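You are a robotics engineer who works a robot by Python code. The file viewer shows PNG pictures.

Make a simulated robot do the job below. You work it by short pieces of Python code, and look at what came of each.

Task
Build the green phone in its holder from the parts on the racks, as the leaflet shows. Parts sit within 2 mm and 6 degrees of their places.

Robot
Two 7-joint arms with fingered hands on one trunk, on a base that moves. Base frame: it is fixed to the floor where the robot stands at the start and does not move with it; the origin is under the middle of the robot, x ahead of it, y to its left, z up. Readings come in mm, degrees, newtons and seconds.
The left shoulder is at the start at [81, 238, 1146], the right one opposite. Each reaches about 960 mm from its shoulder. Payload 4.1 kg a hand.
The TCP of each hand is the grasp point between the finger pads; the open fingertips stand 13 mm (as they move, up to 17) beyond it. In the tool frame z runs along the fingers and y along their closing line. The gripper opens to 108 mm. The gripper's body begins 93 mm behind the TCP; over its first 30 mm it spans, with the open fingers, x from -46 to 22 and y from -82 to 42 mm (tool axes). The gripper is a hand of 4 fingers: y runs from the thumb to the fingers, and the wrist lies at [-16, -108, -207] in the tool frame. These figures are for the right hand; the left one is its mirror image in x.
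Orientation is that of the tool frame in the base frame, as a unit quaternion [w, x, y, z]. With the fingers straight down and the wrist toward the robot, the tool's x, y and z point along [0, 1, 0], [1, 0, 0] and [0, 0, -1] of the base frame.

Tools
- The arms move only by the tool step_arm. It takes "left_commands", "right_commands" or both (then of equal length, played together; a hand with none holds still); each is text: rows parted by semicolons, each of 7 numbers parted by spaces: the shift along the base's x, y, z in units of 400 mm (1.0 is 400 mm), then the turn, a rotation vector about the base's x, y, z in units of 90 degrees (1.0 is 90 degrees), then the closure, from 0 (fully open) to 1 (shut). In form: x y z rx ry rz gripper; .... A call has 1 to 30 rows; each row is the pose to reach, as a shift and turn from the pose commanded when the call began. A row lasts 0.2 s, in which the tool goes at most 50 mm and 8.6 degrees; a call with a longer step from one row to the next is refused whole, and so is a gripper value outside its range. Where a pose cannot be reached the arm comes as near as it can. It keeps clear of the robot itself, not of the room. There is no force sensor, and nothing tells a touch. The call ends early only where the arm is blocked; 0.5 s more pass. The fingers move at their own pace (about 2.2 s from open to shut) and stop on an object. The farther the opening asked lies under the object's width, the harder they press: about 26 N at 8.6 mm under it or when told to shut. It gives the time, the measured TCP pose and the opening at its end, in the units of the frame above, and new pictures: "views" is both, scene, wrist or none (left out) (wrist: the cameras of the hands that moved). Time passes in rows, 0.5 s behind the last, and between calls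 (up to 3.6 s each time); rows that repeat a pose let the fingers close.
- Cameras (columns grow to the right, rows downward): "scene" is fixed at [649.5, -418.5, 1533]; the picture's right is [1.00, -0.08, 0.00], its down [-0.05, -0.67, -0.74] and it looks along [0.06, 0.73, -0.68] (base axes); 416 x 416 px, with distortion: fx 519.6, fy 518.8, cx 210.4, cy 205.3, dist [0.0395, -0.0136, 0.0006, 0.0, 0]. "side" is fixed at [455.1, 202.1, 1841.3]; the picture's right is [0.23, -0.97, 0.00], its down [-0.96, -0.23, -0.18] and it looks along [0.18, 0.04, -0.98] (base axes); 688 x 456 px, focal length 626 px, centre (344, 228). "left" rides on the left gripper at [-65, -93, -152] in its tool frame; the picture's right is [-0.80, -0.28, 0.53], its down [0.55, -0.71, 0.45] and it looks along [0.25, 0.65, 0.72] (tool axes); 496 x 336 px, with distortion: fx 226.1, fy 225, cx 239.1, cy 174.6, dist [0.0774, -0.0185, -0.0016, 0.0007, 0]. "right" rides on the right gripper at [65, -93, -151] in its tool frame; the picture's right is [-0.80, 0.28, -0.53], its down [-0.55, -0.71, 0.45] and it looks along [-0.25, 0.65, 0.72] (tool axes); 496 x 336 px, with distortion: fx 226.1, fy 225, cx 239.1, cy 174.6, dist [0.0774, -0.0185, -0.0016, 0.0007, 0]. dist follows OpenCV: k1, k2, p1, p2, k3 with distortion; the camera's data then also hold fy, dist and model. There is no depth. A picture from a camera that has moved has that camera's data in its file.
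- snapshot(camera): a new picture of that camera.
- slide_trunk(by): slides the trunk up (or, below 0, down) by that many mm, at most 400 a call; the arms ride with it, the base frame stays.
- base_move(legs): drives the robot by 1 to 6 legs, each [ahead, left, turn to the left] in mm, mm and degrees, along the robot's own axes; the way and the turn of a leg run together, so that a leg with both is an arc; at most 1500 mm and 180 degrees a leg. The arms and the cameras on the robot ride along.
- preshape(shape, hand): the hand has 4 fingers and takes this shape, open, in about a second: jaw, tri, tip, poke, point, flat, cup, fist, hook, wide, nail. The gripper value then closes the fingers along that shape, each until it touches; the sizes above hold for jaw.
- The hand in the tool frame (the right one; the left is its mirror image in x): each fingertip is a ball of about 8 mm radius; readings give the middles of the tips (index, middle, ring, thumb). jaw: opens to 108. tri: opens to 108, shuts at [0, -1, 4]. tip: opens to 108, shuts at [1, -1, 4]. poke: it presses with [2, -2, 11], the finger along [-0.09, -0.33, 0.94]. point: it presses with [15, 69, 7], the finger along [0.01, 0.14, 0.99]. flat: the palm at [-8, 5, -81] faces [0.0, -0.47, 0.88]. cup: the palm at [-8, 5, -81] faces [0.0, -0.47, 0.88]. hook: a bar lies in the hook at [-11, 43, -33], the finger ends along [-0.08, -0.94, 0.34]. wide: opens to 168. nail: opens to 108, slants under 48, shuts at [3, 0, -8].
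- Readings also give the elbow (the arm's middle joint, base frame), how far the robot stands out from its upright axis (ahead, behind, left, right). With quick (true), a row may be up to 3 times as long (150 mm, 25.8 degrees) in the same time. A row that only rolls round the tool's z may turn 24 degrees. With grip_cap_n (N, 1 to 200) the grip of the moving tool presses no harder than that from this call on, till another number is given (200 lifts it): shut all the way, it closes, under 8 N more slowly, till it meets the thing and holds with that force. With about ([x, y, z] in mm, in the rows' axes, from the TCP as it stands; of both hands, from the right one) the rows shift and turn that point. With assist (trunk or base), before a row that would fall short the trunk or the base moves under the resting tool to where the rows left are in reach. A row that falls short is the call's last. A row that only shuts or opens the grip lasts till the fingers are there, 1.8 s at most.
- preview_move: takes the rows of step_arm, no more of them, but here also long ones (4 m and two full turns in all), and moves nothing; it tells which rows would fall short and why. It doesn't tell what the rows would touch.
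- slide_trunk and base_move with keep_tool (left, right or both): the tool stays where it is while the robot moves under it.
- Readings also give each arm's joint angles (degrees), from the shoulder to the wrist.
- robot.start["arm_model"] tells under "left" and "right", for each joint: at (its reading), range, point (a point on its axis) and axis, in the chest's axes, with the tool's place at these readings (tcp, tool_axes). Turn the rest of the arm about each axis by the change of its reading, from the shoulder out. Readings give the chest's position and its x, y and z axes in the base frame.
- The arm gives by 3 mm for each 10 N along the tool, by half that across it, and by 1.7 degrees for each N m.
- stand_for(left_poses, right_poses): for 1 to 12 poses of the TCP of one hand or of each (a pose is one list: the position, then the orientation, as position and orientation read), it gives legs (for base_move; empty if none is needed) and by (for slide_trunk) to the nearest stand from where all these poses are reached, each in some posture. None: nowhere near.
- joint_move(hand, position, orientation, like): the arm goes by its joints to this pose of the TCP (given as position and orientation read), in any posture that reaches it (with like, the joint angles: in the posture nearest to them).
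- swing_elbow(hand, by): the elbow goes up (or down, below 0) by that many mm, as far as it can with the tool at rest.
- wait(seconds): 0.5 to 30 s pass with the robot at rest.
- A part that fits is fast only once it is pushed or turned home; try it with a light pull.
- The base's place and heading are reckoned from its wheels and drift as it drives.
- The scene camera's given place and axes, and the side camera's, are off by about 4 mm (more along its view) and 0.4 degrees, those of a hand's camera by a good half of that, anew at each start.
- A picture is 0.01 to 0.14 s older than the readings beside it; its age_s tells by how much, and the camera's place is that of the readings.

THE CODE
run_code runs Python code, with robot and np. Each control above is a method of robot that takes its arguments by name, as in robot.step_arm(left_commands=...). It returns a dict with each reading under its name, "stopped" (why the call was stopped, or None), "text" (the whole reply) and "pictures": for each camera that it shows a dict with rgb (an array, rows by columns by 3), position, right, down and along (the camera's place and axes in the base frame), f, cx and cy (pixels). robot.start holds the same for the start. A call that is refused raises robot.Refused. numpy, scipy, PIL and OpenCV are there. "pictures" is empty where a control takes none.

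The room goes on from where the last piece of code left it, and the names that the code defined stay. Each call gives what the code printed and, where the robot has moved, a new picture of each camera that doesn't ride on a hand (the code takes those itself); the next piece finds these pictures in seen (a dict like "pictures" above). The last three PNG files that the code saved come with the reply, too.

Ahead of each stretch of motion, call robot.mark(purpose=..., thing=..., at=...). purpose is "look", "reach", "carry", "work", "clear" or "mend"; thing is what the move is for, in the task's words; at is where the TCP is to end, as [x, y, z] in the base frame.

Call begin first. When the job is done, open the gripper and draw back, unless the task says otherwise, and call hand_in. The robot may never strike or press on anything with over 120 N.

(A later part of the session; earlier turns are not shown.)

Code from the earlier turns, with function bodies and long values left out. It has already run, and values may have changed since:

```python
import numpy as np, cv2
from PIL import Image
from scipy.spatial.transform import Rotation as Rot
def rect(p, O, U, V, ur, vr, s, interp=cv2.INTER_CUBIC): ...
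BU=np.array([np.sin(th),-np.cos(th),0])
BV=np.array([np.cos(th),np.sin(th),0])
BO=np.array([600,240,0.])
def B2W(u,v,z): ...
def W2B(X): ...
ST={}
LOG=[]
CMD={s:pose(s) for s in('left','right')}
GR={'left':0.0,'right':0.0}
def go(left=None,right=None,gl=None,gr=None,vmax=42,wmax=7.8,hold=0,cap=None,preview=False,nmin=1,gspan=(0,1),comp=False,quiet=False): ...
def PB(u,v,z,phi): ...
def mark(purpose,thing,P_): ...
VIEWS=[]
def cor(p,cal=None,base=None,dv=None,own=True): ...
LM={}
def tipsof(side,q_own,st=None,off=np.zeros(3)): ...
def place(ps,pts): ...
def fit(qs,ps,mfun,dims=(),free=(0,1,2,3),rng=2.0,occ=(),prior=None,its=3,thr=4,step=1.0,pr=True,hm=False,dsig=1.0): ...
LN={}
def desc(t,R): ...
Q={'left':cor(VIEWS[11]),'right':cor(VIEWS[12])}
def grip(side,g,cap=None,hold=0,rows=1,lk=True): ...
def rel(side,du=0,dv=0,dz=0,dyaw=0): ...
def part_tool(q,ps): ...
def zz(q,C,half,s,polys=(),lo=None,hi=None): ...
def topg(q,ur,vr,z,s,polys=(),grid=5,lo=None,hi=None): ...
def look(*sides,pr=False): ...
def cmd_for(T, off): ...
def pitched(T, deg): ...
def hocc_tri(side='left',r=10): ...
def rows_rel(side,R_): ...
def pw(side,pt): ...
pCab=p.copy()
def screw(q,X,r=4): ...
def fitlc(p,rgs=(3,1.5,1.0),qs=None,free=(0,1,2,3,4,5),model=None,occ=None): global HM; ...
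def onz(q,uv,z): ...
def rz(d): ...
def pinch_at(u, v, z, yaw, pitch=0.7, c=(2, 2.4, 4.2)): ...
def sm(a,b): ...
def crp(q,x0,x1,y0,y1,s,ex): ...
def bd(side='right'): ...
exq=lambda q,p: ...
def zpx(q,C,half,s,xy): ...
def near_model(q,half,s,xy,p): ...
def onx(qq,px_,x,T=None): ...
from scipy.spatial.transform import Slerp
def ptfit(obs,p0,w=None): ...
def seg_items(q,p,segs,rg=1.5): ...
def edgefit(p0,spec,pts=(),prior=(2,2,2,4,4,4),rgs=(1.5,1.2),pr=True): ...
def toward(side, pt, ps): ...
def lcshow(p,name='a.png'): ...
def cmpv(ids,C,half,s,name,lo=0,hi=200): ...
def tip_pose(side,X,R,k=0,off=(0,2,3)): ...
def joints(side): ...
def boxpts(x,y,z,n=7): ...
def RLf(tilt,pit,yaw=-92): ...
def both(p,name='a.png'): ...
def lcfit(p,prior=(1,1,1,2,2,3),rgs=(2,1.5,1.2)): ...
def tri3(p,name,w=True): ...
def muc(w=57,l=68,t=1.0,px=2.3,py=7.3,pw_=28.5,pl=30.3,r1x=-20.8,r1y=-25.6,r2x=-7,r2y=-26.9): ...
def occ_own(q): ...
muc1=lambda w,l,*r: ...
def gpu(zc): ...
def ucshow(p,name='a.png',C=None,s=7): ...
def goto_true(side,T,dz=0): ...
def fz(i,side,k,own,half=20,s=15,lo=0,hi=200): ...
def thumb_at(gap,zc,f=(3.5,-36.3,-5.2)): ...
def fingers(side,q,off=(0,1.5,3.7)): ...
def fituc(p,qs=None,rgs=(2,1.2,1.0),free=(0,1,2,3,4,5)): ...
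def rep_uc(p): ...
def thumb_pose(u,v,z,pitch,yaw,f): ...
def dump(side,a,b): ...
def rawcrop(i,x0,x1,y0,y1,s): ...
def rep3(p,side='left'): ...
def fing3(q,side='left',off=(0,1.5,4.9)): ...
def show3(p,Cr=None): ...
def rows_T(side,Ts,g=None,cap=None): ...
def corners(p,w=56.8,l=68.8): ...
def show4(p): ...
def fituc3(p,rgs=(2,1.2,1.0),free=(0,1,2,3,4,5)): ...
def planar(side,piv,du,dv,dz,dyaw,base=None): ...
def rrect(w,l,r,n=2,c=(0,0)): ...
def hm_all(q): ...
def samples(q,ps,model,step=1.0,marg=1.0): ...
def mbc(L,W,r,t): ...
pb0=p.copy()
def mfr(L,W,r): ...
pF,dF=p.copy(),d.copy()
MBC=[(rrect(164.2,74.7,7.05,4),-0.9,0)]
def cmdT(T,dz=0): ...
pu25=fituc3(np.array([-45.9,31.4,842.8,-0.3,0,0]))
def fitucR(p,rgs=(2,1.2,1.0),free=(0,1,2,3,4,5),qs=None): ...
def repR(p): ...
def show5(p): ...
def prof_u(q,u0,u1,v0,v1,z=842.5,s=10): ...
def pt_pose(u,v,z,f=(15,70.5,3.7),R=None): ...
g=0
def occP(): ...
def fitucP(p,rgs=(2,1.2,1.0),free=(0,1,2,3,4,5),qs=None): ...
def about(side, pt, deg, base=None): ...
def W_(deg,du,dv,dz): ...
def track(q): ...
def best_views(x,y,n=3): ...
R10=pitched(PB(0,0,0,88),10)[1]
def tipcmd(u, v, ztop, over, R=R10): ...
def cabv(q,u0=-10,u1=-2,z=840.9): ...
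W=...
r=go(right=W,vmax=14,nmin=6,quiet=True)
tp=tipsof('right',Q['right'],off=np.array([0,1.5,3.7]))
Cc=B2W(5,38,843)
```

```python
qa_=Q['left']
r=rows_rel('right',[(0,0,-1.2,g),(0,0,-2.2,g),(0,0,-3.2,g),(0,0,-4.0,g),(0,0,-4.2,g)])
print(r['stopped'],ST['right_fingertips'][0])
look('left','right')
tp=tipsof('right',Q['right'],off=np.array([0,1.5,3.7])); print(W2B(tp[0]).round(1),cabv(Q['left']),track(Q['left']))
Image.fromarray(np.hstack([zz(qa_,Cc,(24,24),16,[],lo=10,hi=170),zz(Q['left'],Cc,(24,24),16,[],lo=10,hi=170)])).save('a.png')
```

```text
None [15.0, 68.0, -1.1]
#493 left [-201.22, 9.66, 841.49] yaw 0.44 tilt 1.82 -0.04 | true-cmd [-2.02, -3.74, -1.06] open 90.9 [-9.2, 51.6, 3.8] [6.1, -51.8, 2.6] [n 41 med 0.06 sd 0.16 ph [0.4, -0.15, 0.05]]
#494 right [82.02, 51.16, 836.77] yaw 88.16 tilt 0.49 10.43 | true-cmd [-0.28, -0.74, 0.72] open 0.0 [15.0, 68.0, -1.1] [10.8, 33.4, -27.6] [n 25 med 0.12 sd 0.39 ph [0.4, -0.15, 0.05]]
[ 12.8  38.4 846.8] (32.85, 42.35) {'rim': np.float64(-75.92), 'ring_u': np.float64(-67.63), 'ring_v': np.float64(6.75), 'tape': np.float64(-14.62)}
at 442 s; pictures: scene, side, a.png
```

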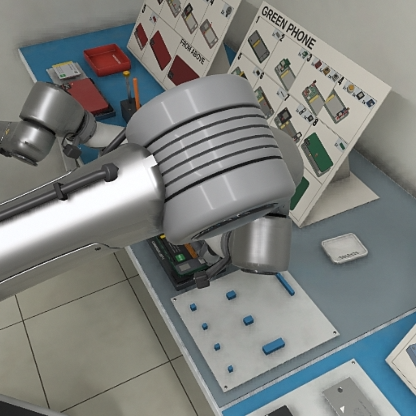

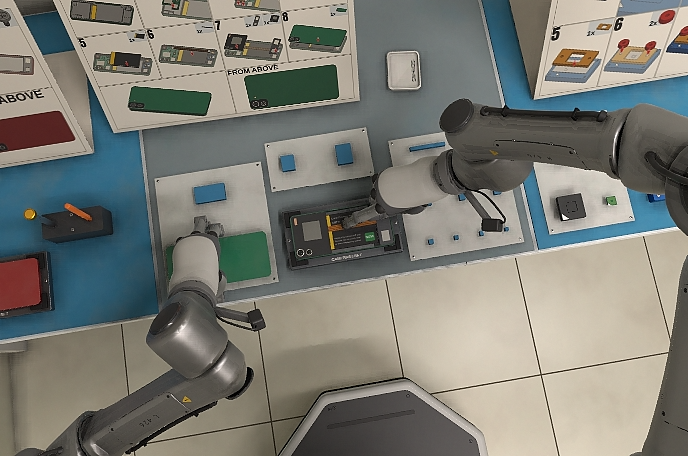

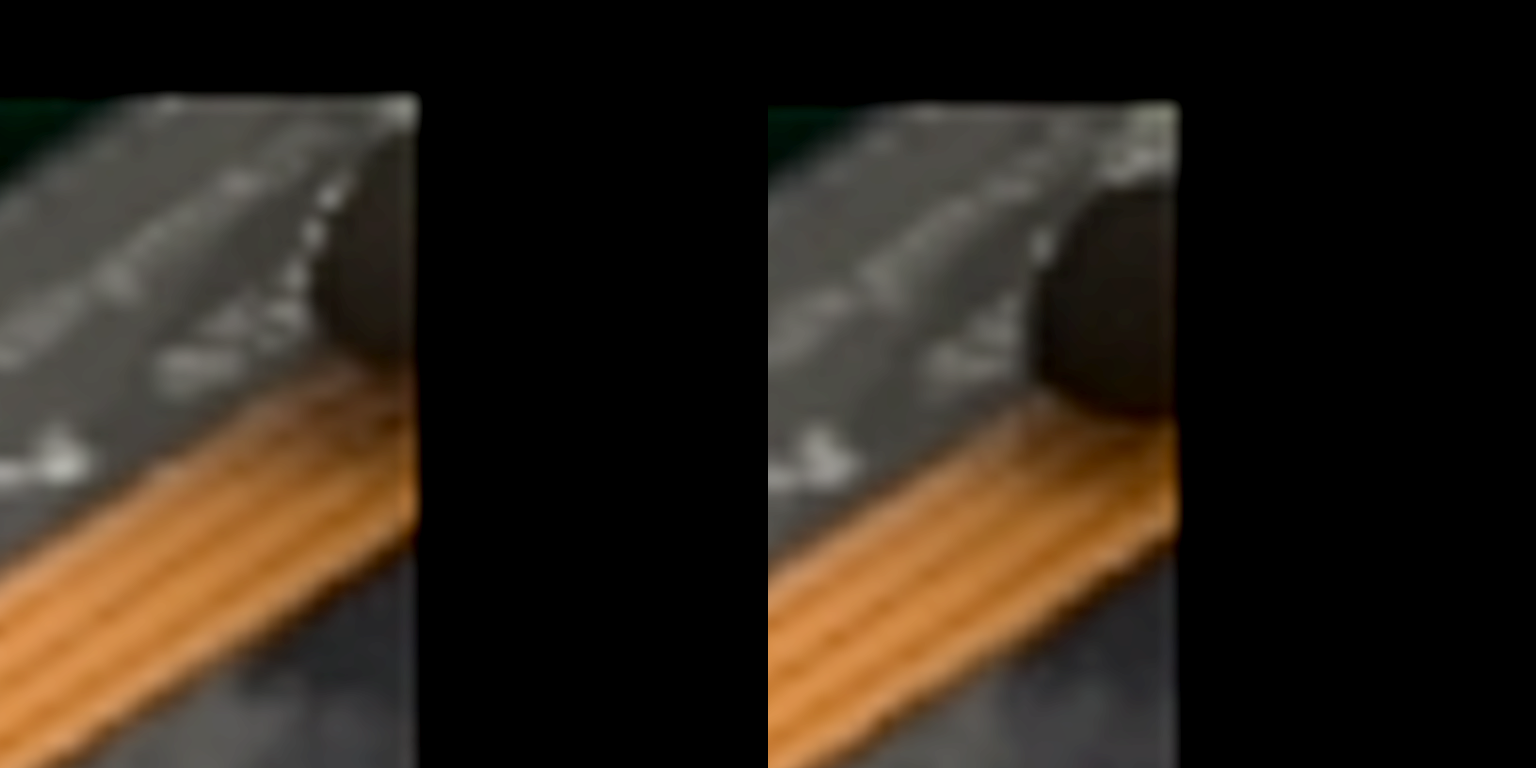

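```python
print([ (i,W2B(np.array(VIEWS[i]['st']['right_position'])).round(1).tolist()) for i in (492,494)])
Tpk=pitched(PB(178,92,884,88),0)
mark('clear','flex cable',Tpk)
base=CMD['right']
pk=cmd_for(Tpk,(0.2,-0.6,-0.4))
Ts=[rel('right',0,0,z) for z in(0.8,2.0,3.4,5.5,10)]
# flow on to the place from which the right camera sees the phone
p0,R0=Ts[-1]; sl=Slerp([0,1],Rot.from_matrix([R0,pk[1]]))
for f,dzz in((0.06,9),(0.2,16),(0.42,16),(0.66,10),(0.86,4),(0.97,1),(1,0)):
    Ts.append((p0+(pk[0]-p0)*f+[0,0,dzz],sl(f).as_matrix()))
r=rows_T('right',Ts); print(r['stopped'])
look('left','right')
print(cabv(Q['left']),track(Q['left']))
pu34=fitucP(pu25.copy()); print(corners(pu34).round(2))
Image.fromarray(np.hstack([Q['left']['rgb'],Q['right']['rgb']])).resize((1984,672),Image.BICUBIC).save('b.png')
ur2,vr2=(-90,95),(-15,80)
Image.fromarray(np.vstack([topg(cor(VIEWS[464]),ur2,vr2,840.9,9,[],grid=10,lo=0,hi=170),topg(Q['right'],ur2,vr2,840.9,9,[],grid=10,lo=0,hi=170)])).save('a.png')
```

```text
[(492, [80.6, 50.1, 838.6]), (494, [80.3, 50.7, 838.0])]
None
#495 left [-201.18, 9.84, 841.37] yaw 0.44 tilt 1.83 -0.04 | true-cmd [-1.98, -3.56, -1.18] open 90.9 [-9.2, 51.6, 3.8] [6.1, -51.8, 2.6] [n 41 med 0.05 sd 0.17 ph [0.4, -0.15, 0.05]]
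#496 right [177.51, 93.54, 883.28] yaw 88.06 tilt 0.08 0.16 | true-cmd [-0.29, 0.94, -1.12] open 103.5 [13.5, 67.1, 0.7] [10.8, 33.4, -27.6] [n 55 med 0.15 sd 0.26 ph [0.4, -0.15, 0.05]]
(32.95, 42.35) {'rim': np.float64(-75.89), 'ring_u': np.float64(-67.58), 'ring_v': np.float64(6.77), 'tape': np.float64(-14.62)}
pose [-46.49, 31.81, 842.71, -0.5, 0.08, 0.96] dims [] sd [0.02, 0.03, 0.03, 0.05, 0.06, 0.05] | n,med px [(495, 319, 0.12), (496, 305, 0.12)]
[[-75.2  -2.3 843.1]
 [-18.4  -2.8 842.2]
 [-17.8  66.  842.3]
 [-74.6  66.5 843.2]]
at 445 s; pictures: scene, side, b.png, a.png
```

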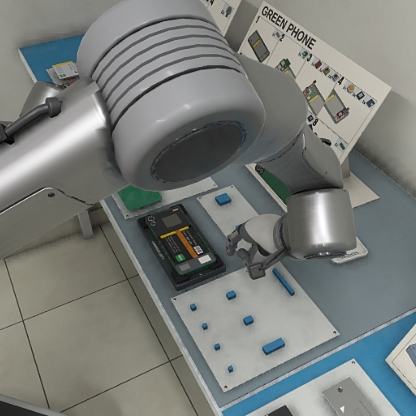

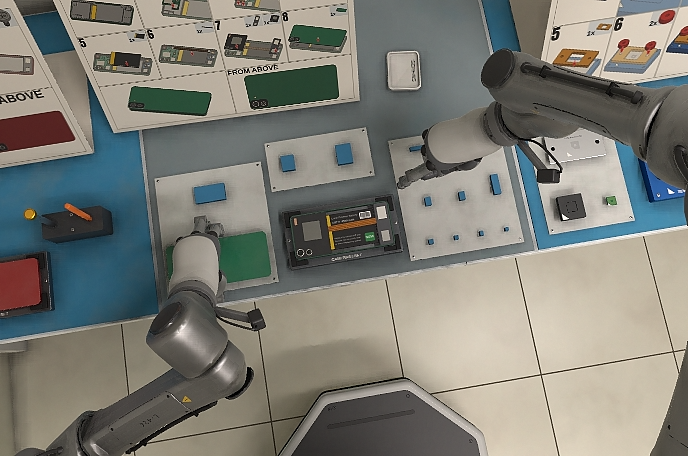

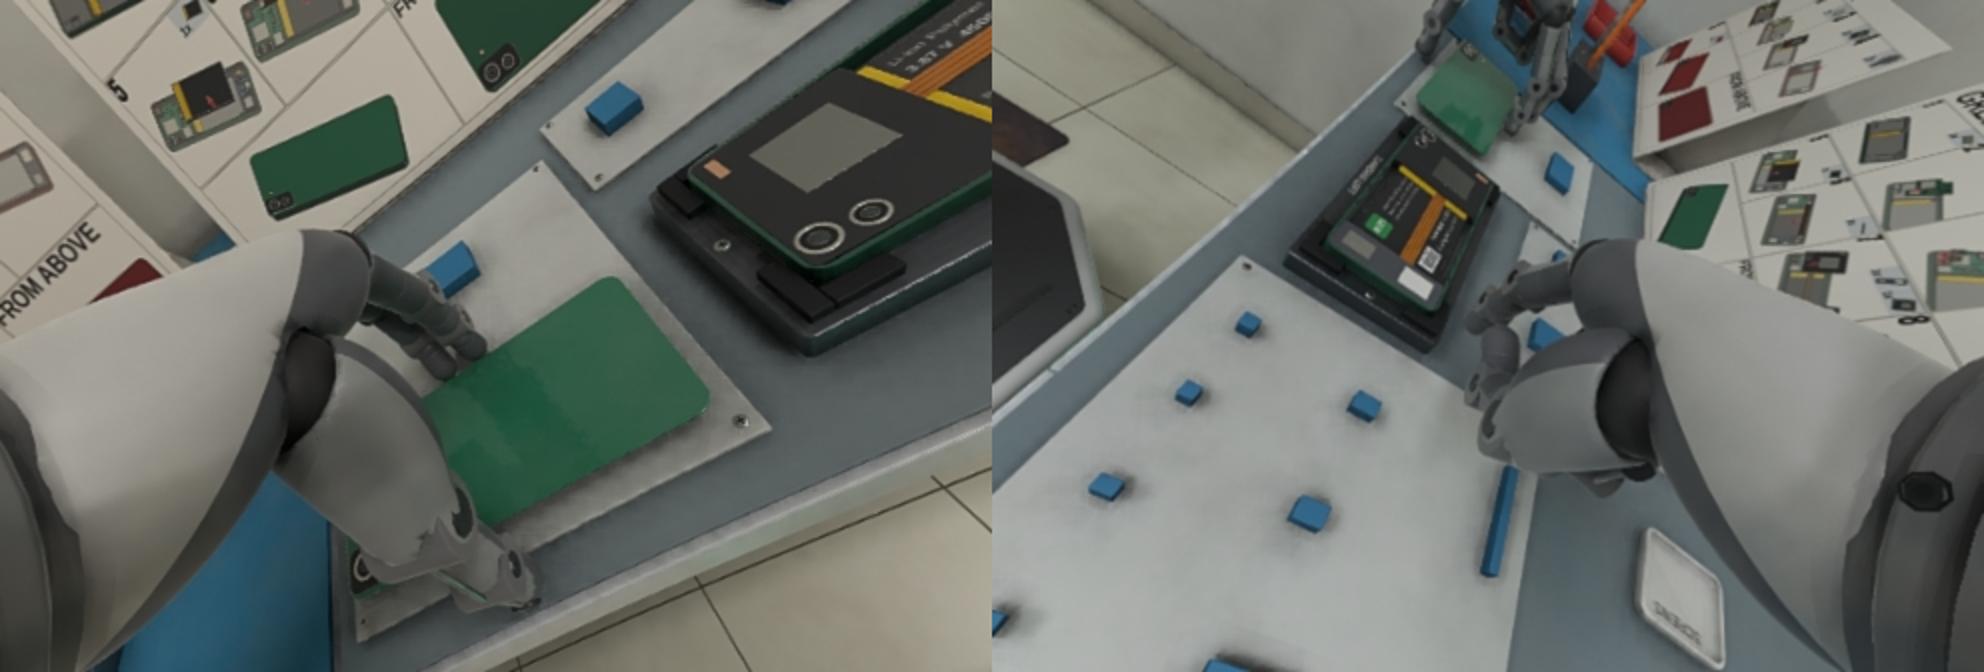

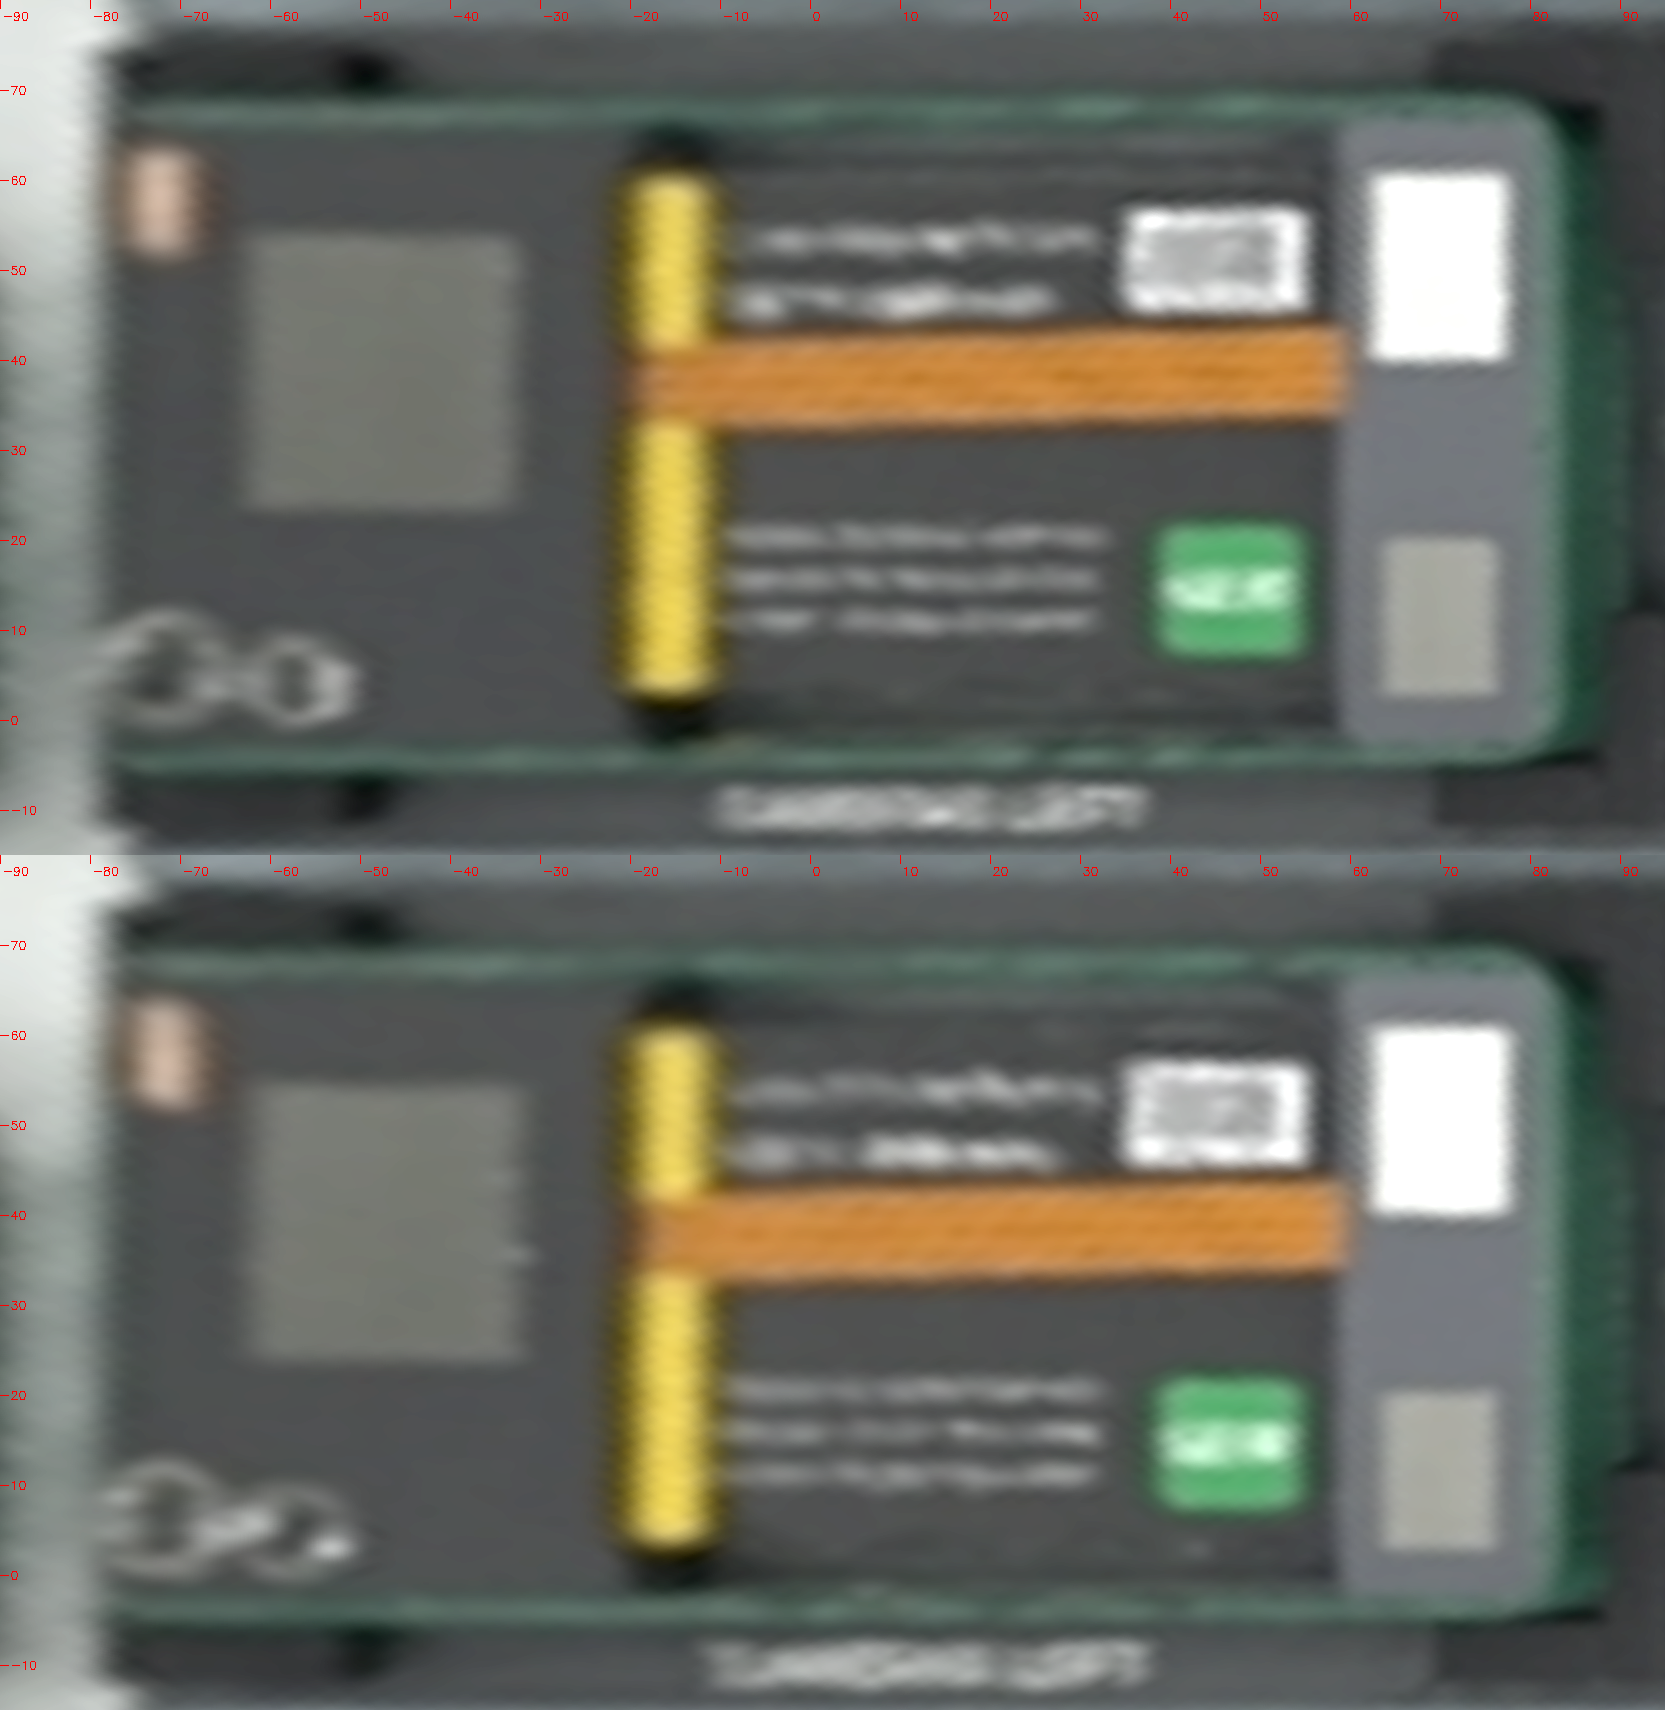

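```python
def fitbc(p,rgs=(2,1.2,1.0),free=(0,1,2,3,4,5),qs=None,step=2):
    for rg in rgs: p,_=fit(qs or [Q['left'],Q['right']],p,lambda:MBC,free=free,rng=rg,hm=True,occ=hocc_tri('left',9),pr=(rg==rgs[-1]),step=step)
    return p
pb1=fitbc(pb0.copy(),free=(0,1,3),qs=[Q['left']])
x=rect(Q['left'],BO+[0,0,821.8],BU,BV,(-180,-130),(-42,-24),10).astype(float).mean((1,2)); vv=-24-(np.arange(len(x))+0.5)/10
print('plate front edge',vv[np.argmin(np.gradient(x))])
TgB=pitched(PB(-201.1,10.2,838.4,0.2),1.3); print(desc(*TgB))
mark('reach','green back cover',TgB)
r=go(left=[goto_true('left',TgB)],nmin=3,quiet=True); print(r['stopped'])
look('left','right'); rep3(pb1); print(ST['left_fingertips'])
def showB(p,name='a.png'):
    C=B2W(*p[:3]); w=[(place(p,[(x,y,0) for x,y in densify(MBC[0][0])]),(255,0,0))]
    Image.fromarray(np.hstack([zz(Q['left'],C+15*BU,(125,100),4,w+fing3(Q['left']),lo=0,hi=190),zz(Q['right'],C,(60,50),8,w+fing3(Q['right']),lo=0,hi=190)])).save(name)
def densify(poly,s=8):
    out=[]
    for a,b in zip(poly,poly[1:]+poly[:1]):
        a,b=np.array(a),np.array(b); n=max(1,int(np.linalg.norm(b-a)/s))
        out+=[tuple(a+(b-a)*k/n) for k in range(n)]
    return out
showB(pb1)
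```

```text
pose [-201.53, 16.14, 832.56, -0.12, 0.31, 0.23] dims [] sd [0.04, 0.09, 0.09] | n,med px [(495, 110, 0.24)]
plate front edge -31.85
[-201.1, 10.2, 838.4] yaw 0.20 tilt 1.30 0.00
None
#497 left [-202.41, 12.04, 838.53] yaw -0.05 tilt 1.38 0.27 | true-cmd [-3.29, -1.72, -1.04] open 90.9 [-9.2, 51.6, 3.8] [6.1, -51.8, 2.6] [n 38 med 0.05 sd 0.18 ph [0.4, -0.15, 0.05]]
#498 right [177.82, 93.13, 884.17] yaw 88.04 tilt 0.12 0.19 | true-cmd [0.02, 0.53, -0.23] open 103.5 [13.5, 67.1, 0.7] [10.8, 33.4, -27.6] [n 53 med 0.13 sd 0.25 ph [0.4, -0.15, 0.05]]
index bench [-193.2   65.3  832.3] part frame [ 8.2 49.2 -0.5]
middle bench [-211.1   64.9  832.3] part frame [-9.7 48.7 -0.5]
thumb bench [-208.6  -38.1  831.1] part frame [ -6.9 -54.3  -1.2]
[[-9.2, 51.6, 3.8], [8.7, 51.2, 3.8], [27.0, -7.9, -59.9], [6.1, -51.8, 2.6]]
at 446 s; pictures: scene, side, a.png
```

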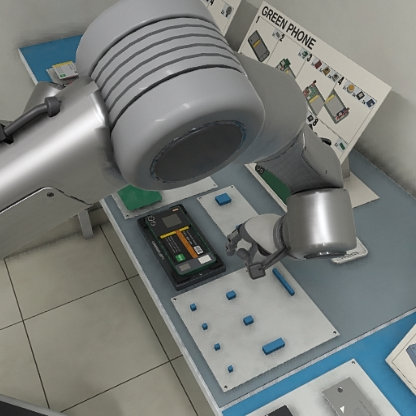

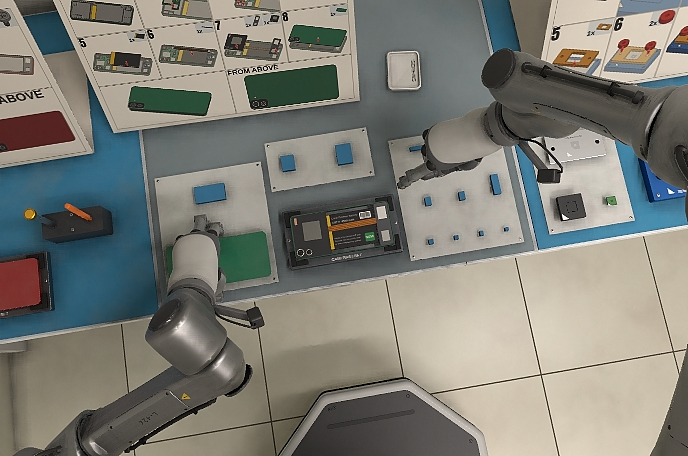

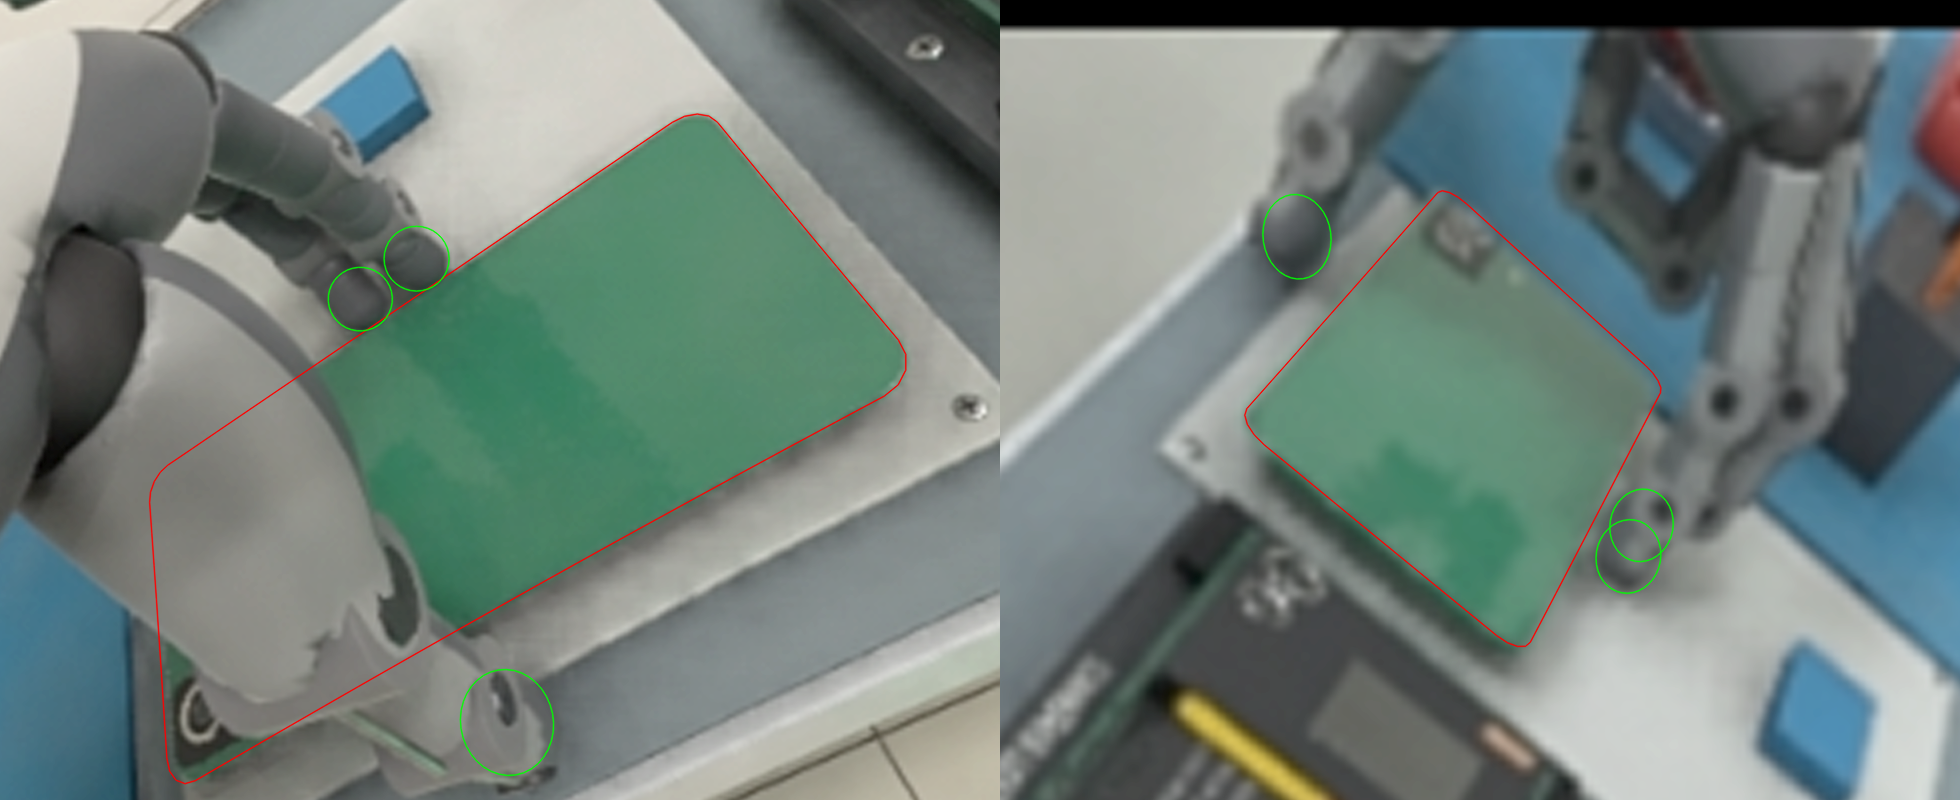

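```python
r=go(left=[rel('left',2.0,-0.8,-0.2)],nmin=2,quiet=True); print(r['stopped'])
look('left','right'); rep3(pb1); print(ST['left_fingertips'])
```

```text
None
#499 left [-199.26, 10.89, 838.76] yaw -0.06 tilt 1.47 0.23 | true-cmd [-2.13, -2.07, -0.62] open 90.9 [-9.2, 51.6, 3.8] [6.1, -51.8, 2.6] [n 38 med 0.06 sd 0.18 ph [0.4, -0.15, 0.05]]
#500 right [177.32, 93.0, 884.12] yaw 88.04 tilt 0.12 0.19 | true-cmd [-0.48, 0.4, -0.28] open 103.5 [13.5, 67.1, 0.7] [10.8, 33.4, -27.6] [n 55 med 0.15 sd 0.28 ph [0.4, -0.15, 0.05]]
index bench [-190.    64.2  832.6] part frame [11.4 48.  -0.2]
middle bench [-207.9   63.8  832.6] part frame [-6.5 47.6 -0.2]
thumb bench [-205.4  -39.2  831.2] part frame [ -3.8 -55.4  -1.1]
[[-9.2, 51.6, 3.8], [8.7, 51.2, 3.8], [27.0, -7.9, -59.9], [6.1, -51.8, 2.6]]
at 447 s; pictures: scene, side
```

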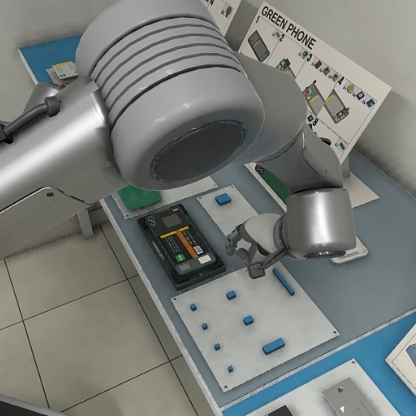

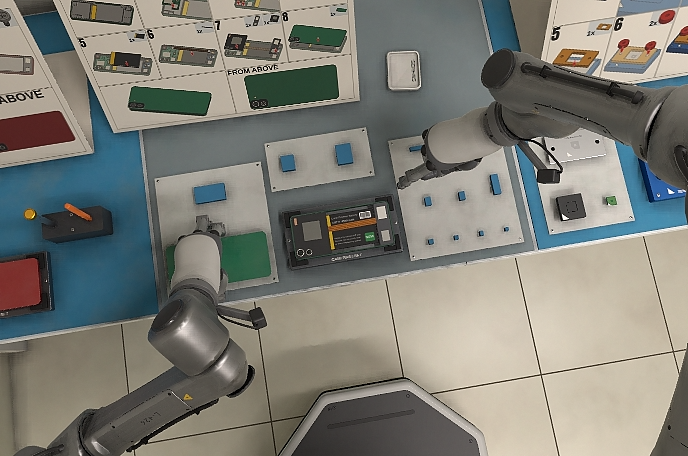

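```python
for k in('m1','m2','m3','m4','l1','l2','l3','l4','r1','r2','r3','r4','pedL','pedS','lens'): print(k,W2B(np.array(LM[k]['X'])).round(2))
for k in('mN','mF','lN','lF','lR','lL'): print(k,{a:(np.round(W2B(np.array(b)),2).tolist() if np.shape(b)==(3,) and abs(b[2])>100 else None) for a,b in LN[k].items() if a in('X','P','A','B','p0','p1')})
pb2=fitbc(pb1.copy(),qs=[Q['left'],cor(VIEWS[218]),cor(VIEWS[216]),cor(VIEWS[463])])
```

```text
m1 [-94.8 197.3 822. ]
m2 [ 67.7 197.7 821.9]
m3 [-95.1 124.1 821.9]
m4 [ 68.  124.4 822.1]
l1 [-284.8  168.4  822.1]
l2 [-117.2  169.1  821.7]
l3 [-285.4  -27.   821.8]
l4 [-117.1  -26.8  822.9]
r1 [111.2 170.4 822.5]
r2 [289.6 169.  822.3]
r3 [112.2 -26.9 822.3]
r4 [290.4 -27.6 822.5]
pedL [270.5  80.8 830.3]
pedS [230.1  -5.4 824.8]
lens [-266.2   -5.3  832.8]
mN {}
mF {}
lN {}
lF {}
lR {}
lL {}
pose [-201.36, 15.66, 832.5, 0.07, 0.37, 0.18] dims [] sd [0.03, 0.02, 0.06, 0.03, 0.07, 0.06] | n,med px [(499, 94, 0.13), (218, 181, 0.25), (216, 183, 0.25), (463, 89, 0.13)]
at 447 s; pictures: none, as the robot has not moved
```

```python
r=go(left=[pitched(rel('left',0,0,-0.45),-0.45)],nmin=2,quiet=True); print(r['stopped'])
look('left'); rep3(pb2); print(ST['left_fingertips'])
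```

```text
None
#501 left [-199.14, 10.89, 838.77] yaw -0.07 tilt 1.08 -0.02 | true-cmd [-2.02, -2.07, -0.16] open 90.9 [-9.2, 51.6, 3.8] [6.1, -51.8, 2.6] [n 39 med 0.07 sd 0.16 ph [0.4, -0.15, 0.05]]
index bench [-189.9   64.1  832.3] part frame [11.5 48.4 -0.5]
middle bench [-207.8   63.7  832.3] part frame [-6.4 48.1 -0.6]
thumb bench [-205.3  -39.3  831.5] part frame [ -4.  -54.9  -0.6]
[[-9.2, 51.6, 3.8], [8.7, 51.2, 3.8], [27.0, -7.9, -59.9], [6.1, -51.8, 2.6]]
at 447 s; pictures: scene, side
```

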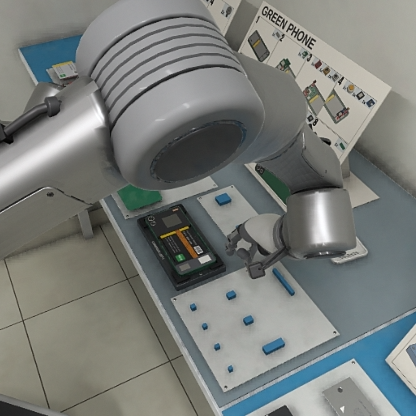

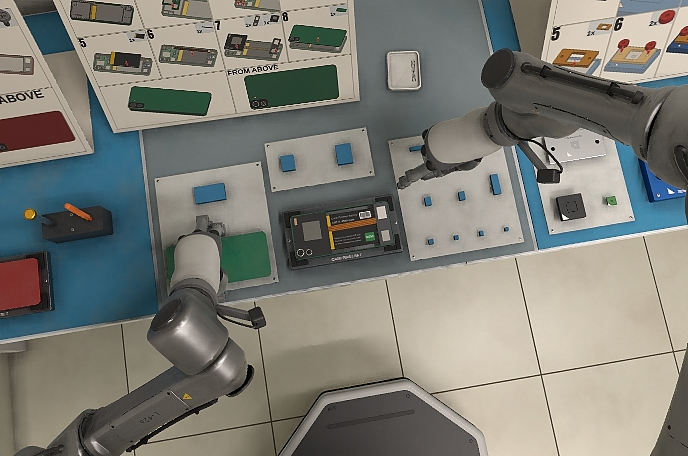

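```python
r=grip('left',0.345,cap=4,hold=2)
print(r['stopped'],bd('left'),ST['left_fingertips'])
p=pb2.copy(); p[1]-=3.3; p[2]+=0.7
pb3=fitbc(p,rgs=(4,3,2,1.2,1.0)); rep3(pb3); print(corners(pb3,164.2,74.7).round(1)); showB(pb3)
```

```text
#502 left [-199.08, 10.77, 838.74] yaw -0.07 tilt 1.12 -0.11 | true-cmd [-1.95, -2.19, -0.19] open 73.5 [-9.9, 43.6, 4.0] [4.5, -44.1, 3.5] [n 38 med 0.06 sd 0.18 ph [0.4, -0.15, 0.05]]
#503 right [177.29, 92.98, 884.07] yaw 88.02 tilt 0.13 0.19 | true-cmd [-0.51, 0.38, -0.33] open 103.5 [13.5, 67.1, 0.7] [10.8, 33.4, -27.6] [n 53 med 0.15 sd 0.26 ph [0.4, -0.15, 0.05]]
None (88.88, 73.5, [-9.9, 43.6, 4.0], [4.5, -44.1, 3.5], [-200.2, 11.5, 839.0]) [[-9.9, 43.6, 4.0], [8.8, 44.4, 3.5], [27.8, -7.3, -67.4], [4.5, -44.1, 3.5]]
pose [-201.55, 11.49, 832.58, 0.07, -0.88, -0.84] dims [] sd [0.04, 0.06, 0.08, 0.06, 0.12, 0.07] | n,med px [(502, 114, 0.13), (503, 164, 0.13)]
index bench [-189.1   56.   831.9] part frame [12.5 44.5 -0.1]
middle bench [-207.8   56.8  832.4] part frame [-6.2 45.3  0.6]
thumb bench [-203.6  -31.7  830.7] part frame [ -2.1 -43.1  -2.5]
[[-283.6  -26.   832. ]
 [-119.4  -25.8  834.3]
 [-119.5   48.9  833.2]
 [-283.7   48.7  830.8]]
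at 449 s; pictures: scene, side, a.png
```

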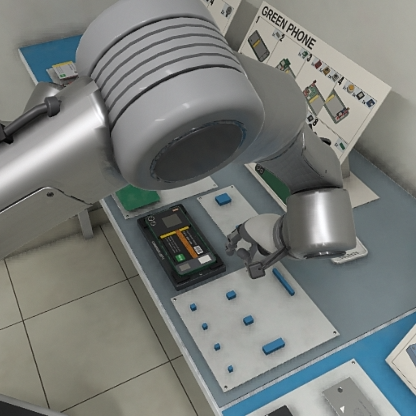

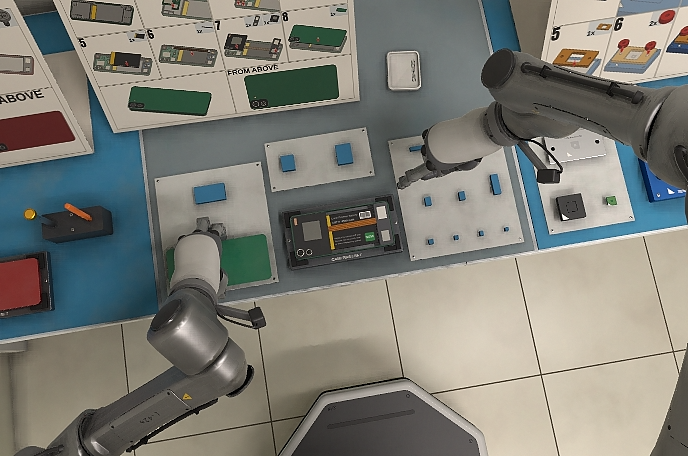

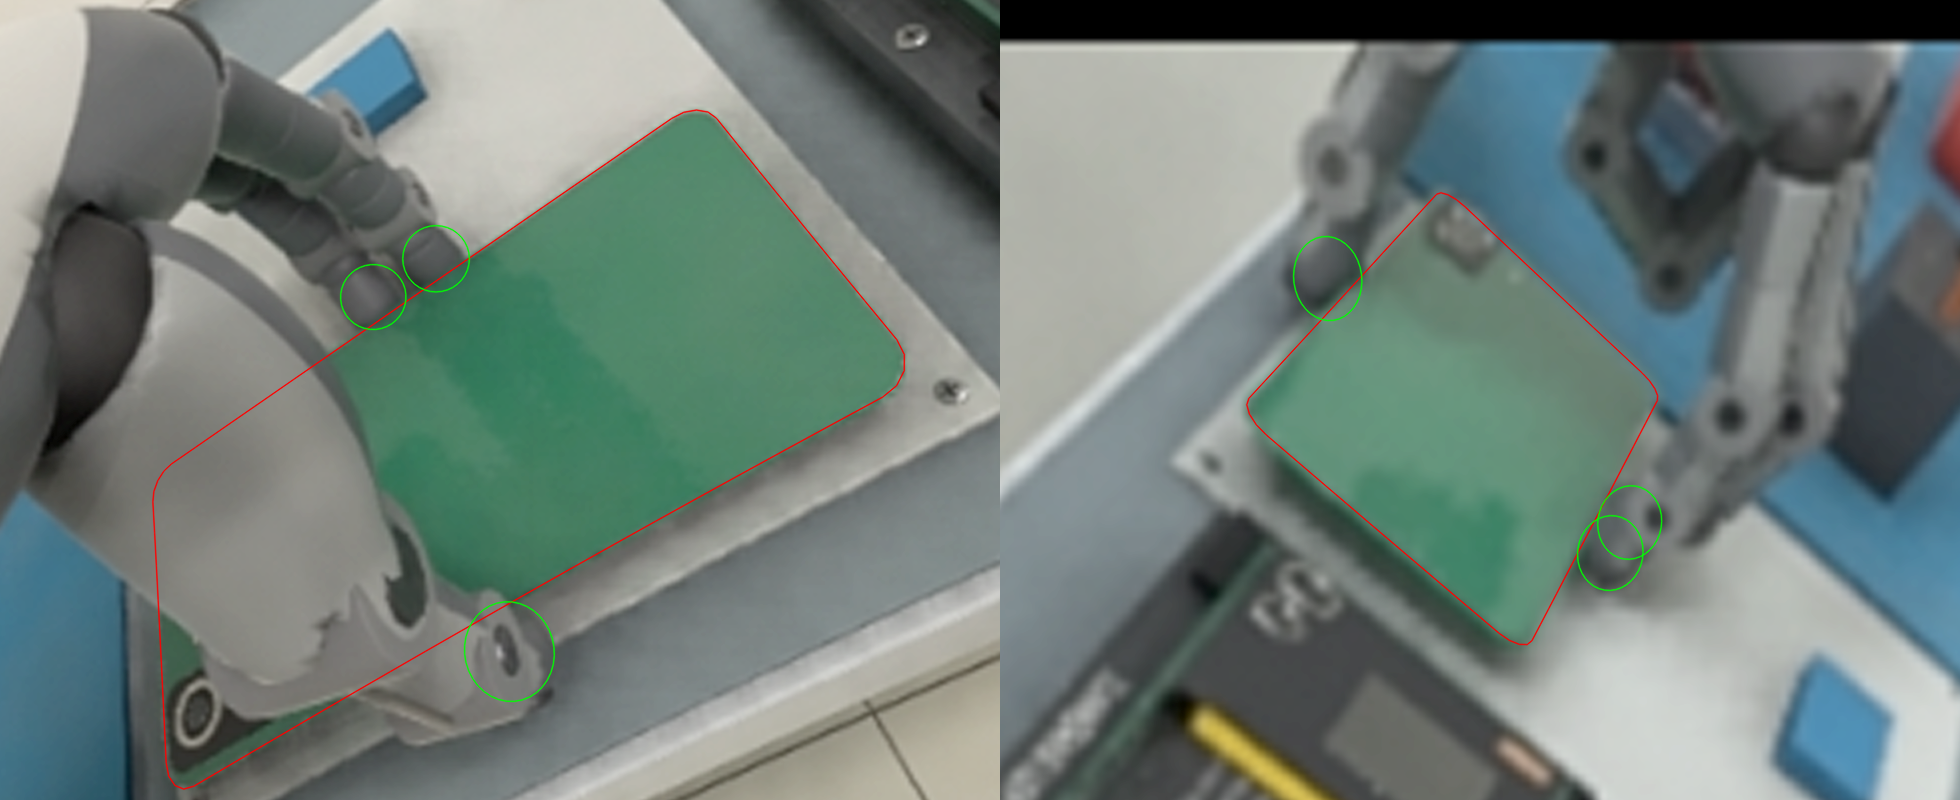

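```python
mark('carry','green back cover',PB(6.5,30.5,855,0.3))
ptB=part_tool(Q['left'],pb3); print(ptB[0].round(2))
r=rows_T('left',[rel('left',0,0,z) for z in(0.6,1.8,3.4,5,6,6.4)]); print(r['stopped'],bd('left'),ST['left_fingertips'])
look('left','right')
p0=np.array(pw('left',ptB)); print(p0.round(2))
pb4=fitbc(p0,rgs=(4,3,2,1.2,1.0)); rep3(pb4); print(corners(pb4,164.2,74.7).round(1)); showB(pb4)
print(part_tool(Q['left'],pb4)[0].round(2))
```

```text
[2.5 0.6 6.2]
None (88.88, 73.3, [-9.9, 43.6, 4.0], [4.5, -44.1, 3.5], [-199.0, 12.1, 844.9]) [[-9.9, 43.6, 4.0], [8.8, 44.4, 3.5], [27.8, -7.3, -67.4], [4.5, -44.1, 3.5]]
#504 left [-199.35, 11.44, 845.16] yaw -0.07 tilt 1.10 -0.12 | true-cmd [-2.23, -1.52, -0.16] open 73.3 [-9.9, 43.6, 4.0] [4.5, -44.1, 3.5] [n 39 med 0.05 sd 0.17 ph [0.4, -0.15, 0.05]]
#505 right [177.41, 93.15, 884.28] yaw 88.05 tilt 0.10 0.18 | true-cmd [-0.39, 0.55, -0.12] open 103.5 [13.5, 67.1, 0.7] [10.8, 33.4, -27.6] [n 52 med 0.14 sd 0.29 ph [0.4, -0.15, 0.05]]
[-201.8   12.2  839.     0.1   -0.9   -0.8]
pose [-201.82, 12.22, 838.93, 0.11, -0.8, -1.41] dims [] sd [0.04, 0.06, 0.09, 0.06, 0.12, 0.07] | n,med px [(504, 111, 0.13), (505, 147, 0.24)]
index bench [-189.4   56.7  838.4] part frame [12.5 44.4 -0.3]
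middle bench [-208.1   57.5  838.8] part frame [-6.2 45.3  0.7]
thumb bench [-203.9  -31.   837.1] part frame [ -2.2 -43.2  -2.3]
[[-283.8  -25.3  837.4]
 [-119.7  -24.9  841.5]
 [-119.8   49.7  840.4]
 [-284.    49.4  836.4]]
[2.5 0.7 6.2]
at 450 s; pictures: scene, side, a.png
```

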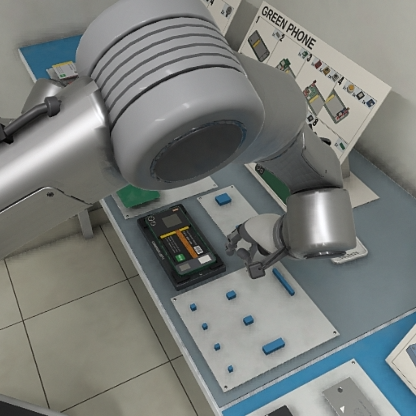

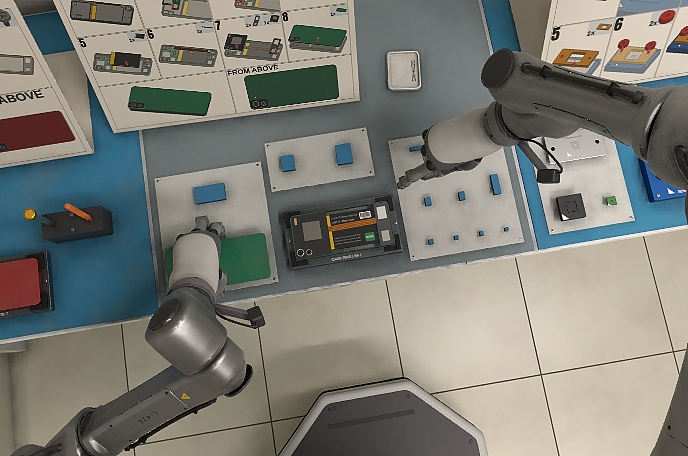

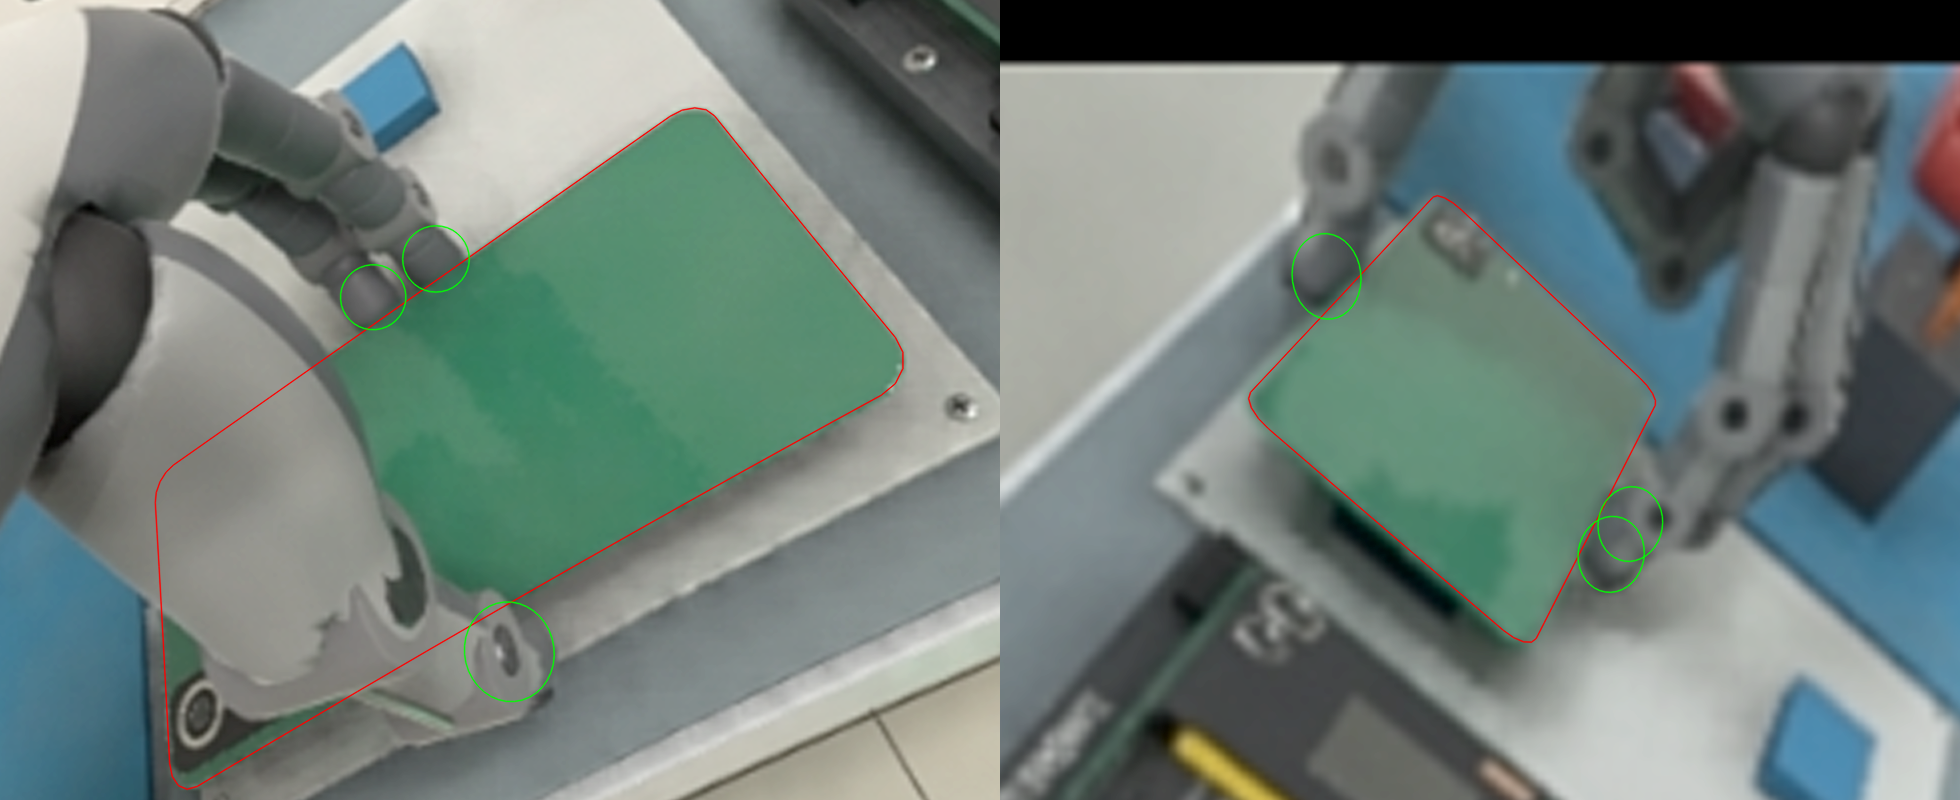

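```python
print(pb4, GR, pF)
bd('left'); bd('right')
```

```text
[-201.8   12.2  838.9    0.1   -0.8   -1.4] {'left': 0.345, 'right': 0} [  4.7  31.7 842.5   0.3   0.    0. ]
at 450 s; pictures: none, as the robot has not moved
```

```python
look('left','right')
pb5=fitbc(pb4,qs=[Q['left']]); print(pb5.round(2)); rep3(pb5)
showB(pb5)
print(dF)
Image.fromarray(Q['right']['rgb']).resize((1488,1008),Image.LANCZOS).save('b.png')
Image.fromarray(Q['left']['rgb']).resize((1488,1008),Image.LANCZOS).save('c.png')
```

```text
#506 left [-199.35, 11.44, 845.15] yaw -0.07 tilt 1.10 -0.12 | true-cmd [-2.23, -1.52, -0.18] open 73.3 [-9.9, 43.6, 4.0] [4.5, -44.1, 3.5] [n 39 med 0.05 sd 0.17 ph [0.4, -0.15, 0.05]]
#507 right [177.41, 93.16, 884.27] yaw 88.05 tilt 0.10 0.18 | true-cmd [-0.39, 0.56, -0.13] open 103.5 [13.5, 67.1, 0.7] [10.8, 33.4, -27.6] [n 52 med 0.14 sd 0.29 ph [0.4, -0.15, 0.05]]
pose [-201.65, 13.07, 837.82, 0.05, 0.11, -0.88] dims [] sd [0.06, 0.19, 0.23, 0.12, 0.3, 0.27] | n,med px [(506, 116, 0.12)]
[-201.7   13.1  837.8    0.1    0.1   -0.9]
index bench [-189.4   56.7  838.3] part frame [12.3 43.6  0.3]
middle bench [-208.1   57.5  838.8] part frame [-6.4 44.4  1. ]
thumb bench [-203.9  -31.   837.1] part frame [ -2.3 -44.1  -0.6]
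[161.3  73.2   6.6]
at 450 s; pictures: a.png, b.png, c.png
```

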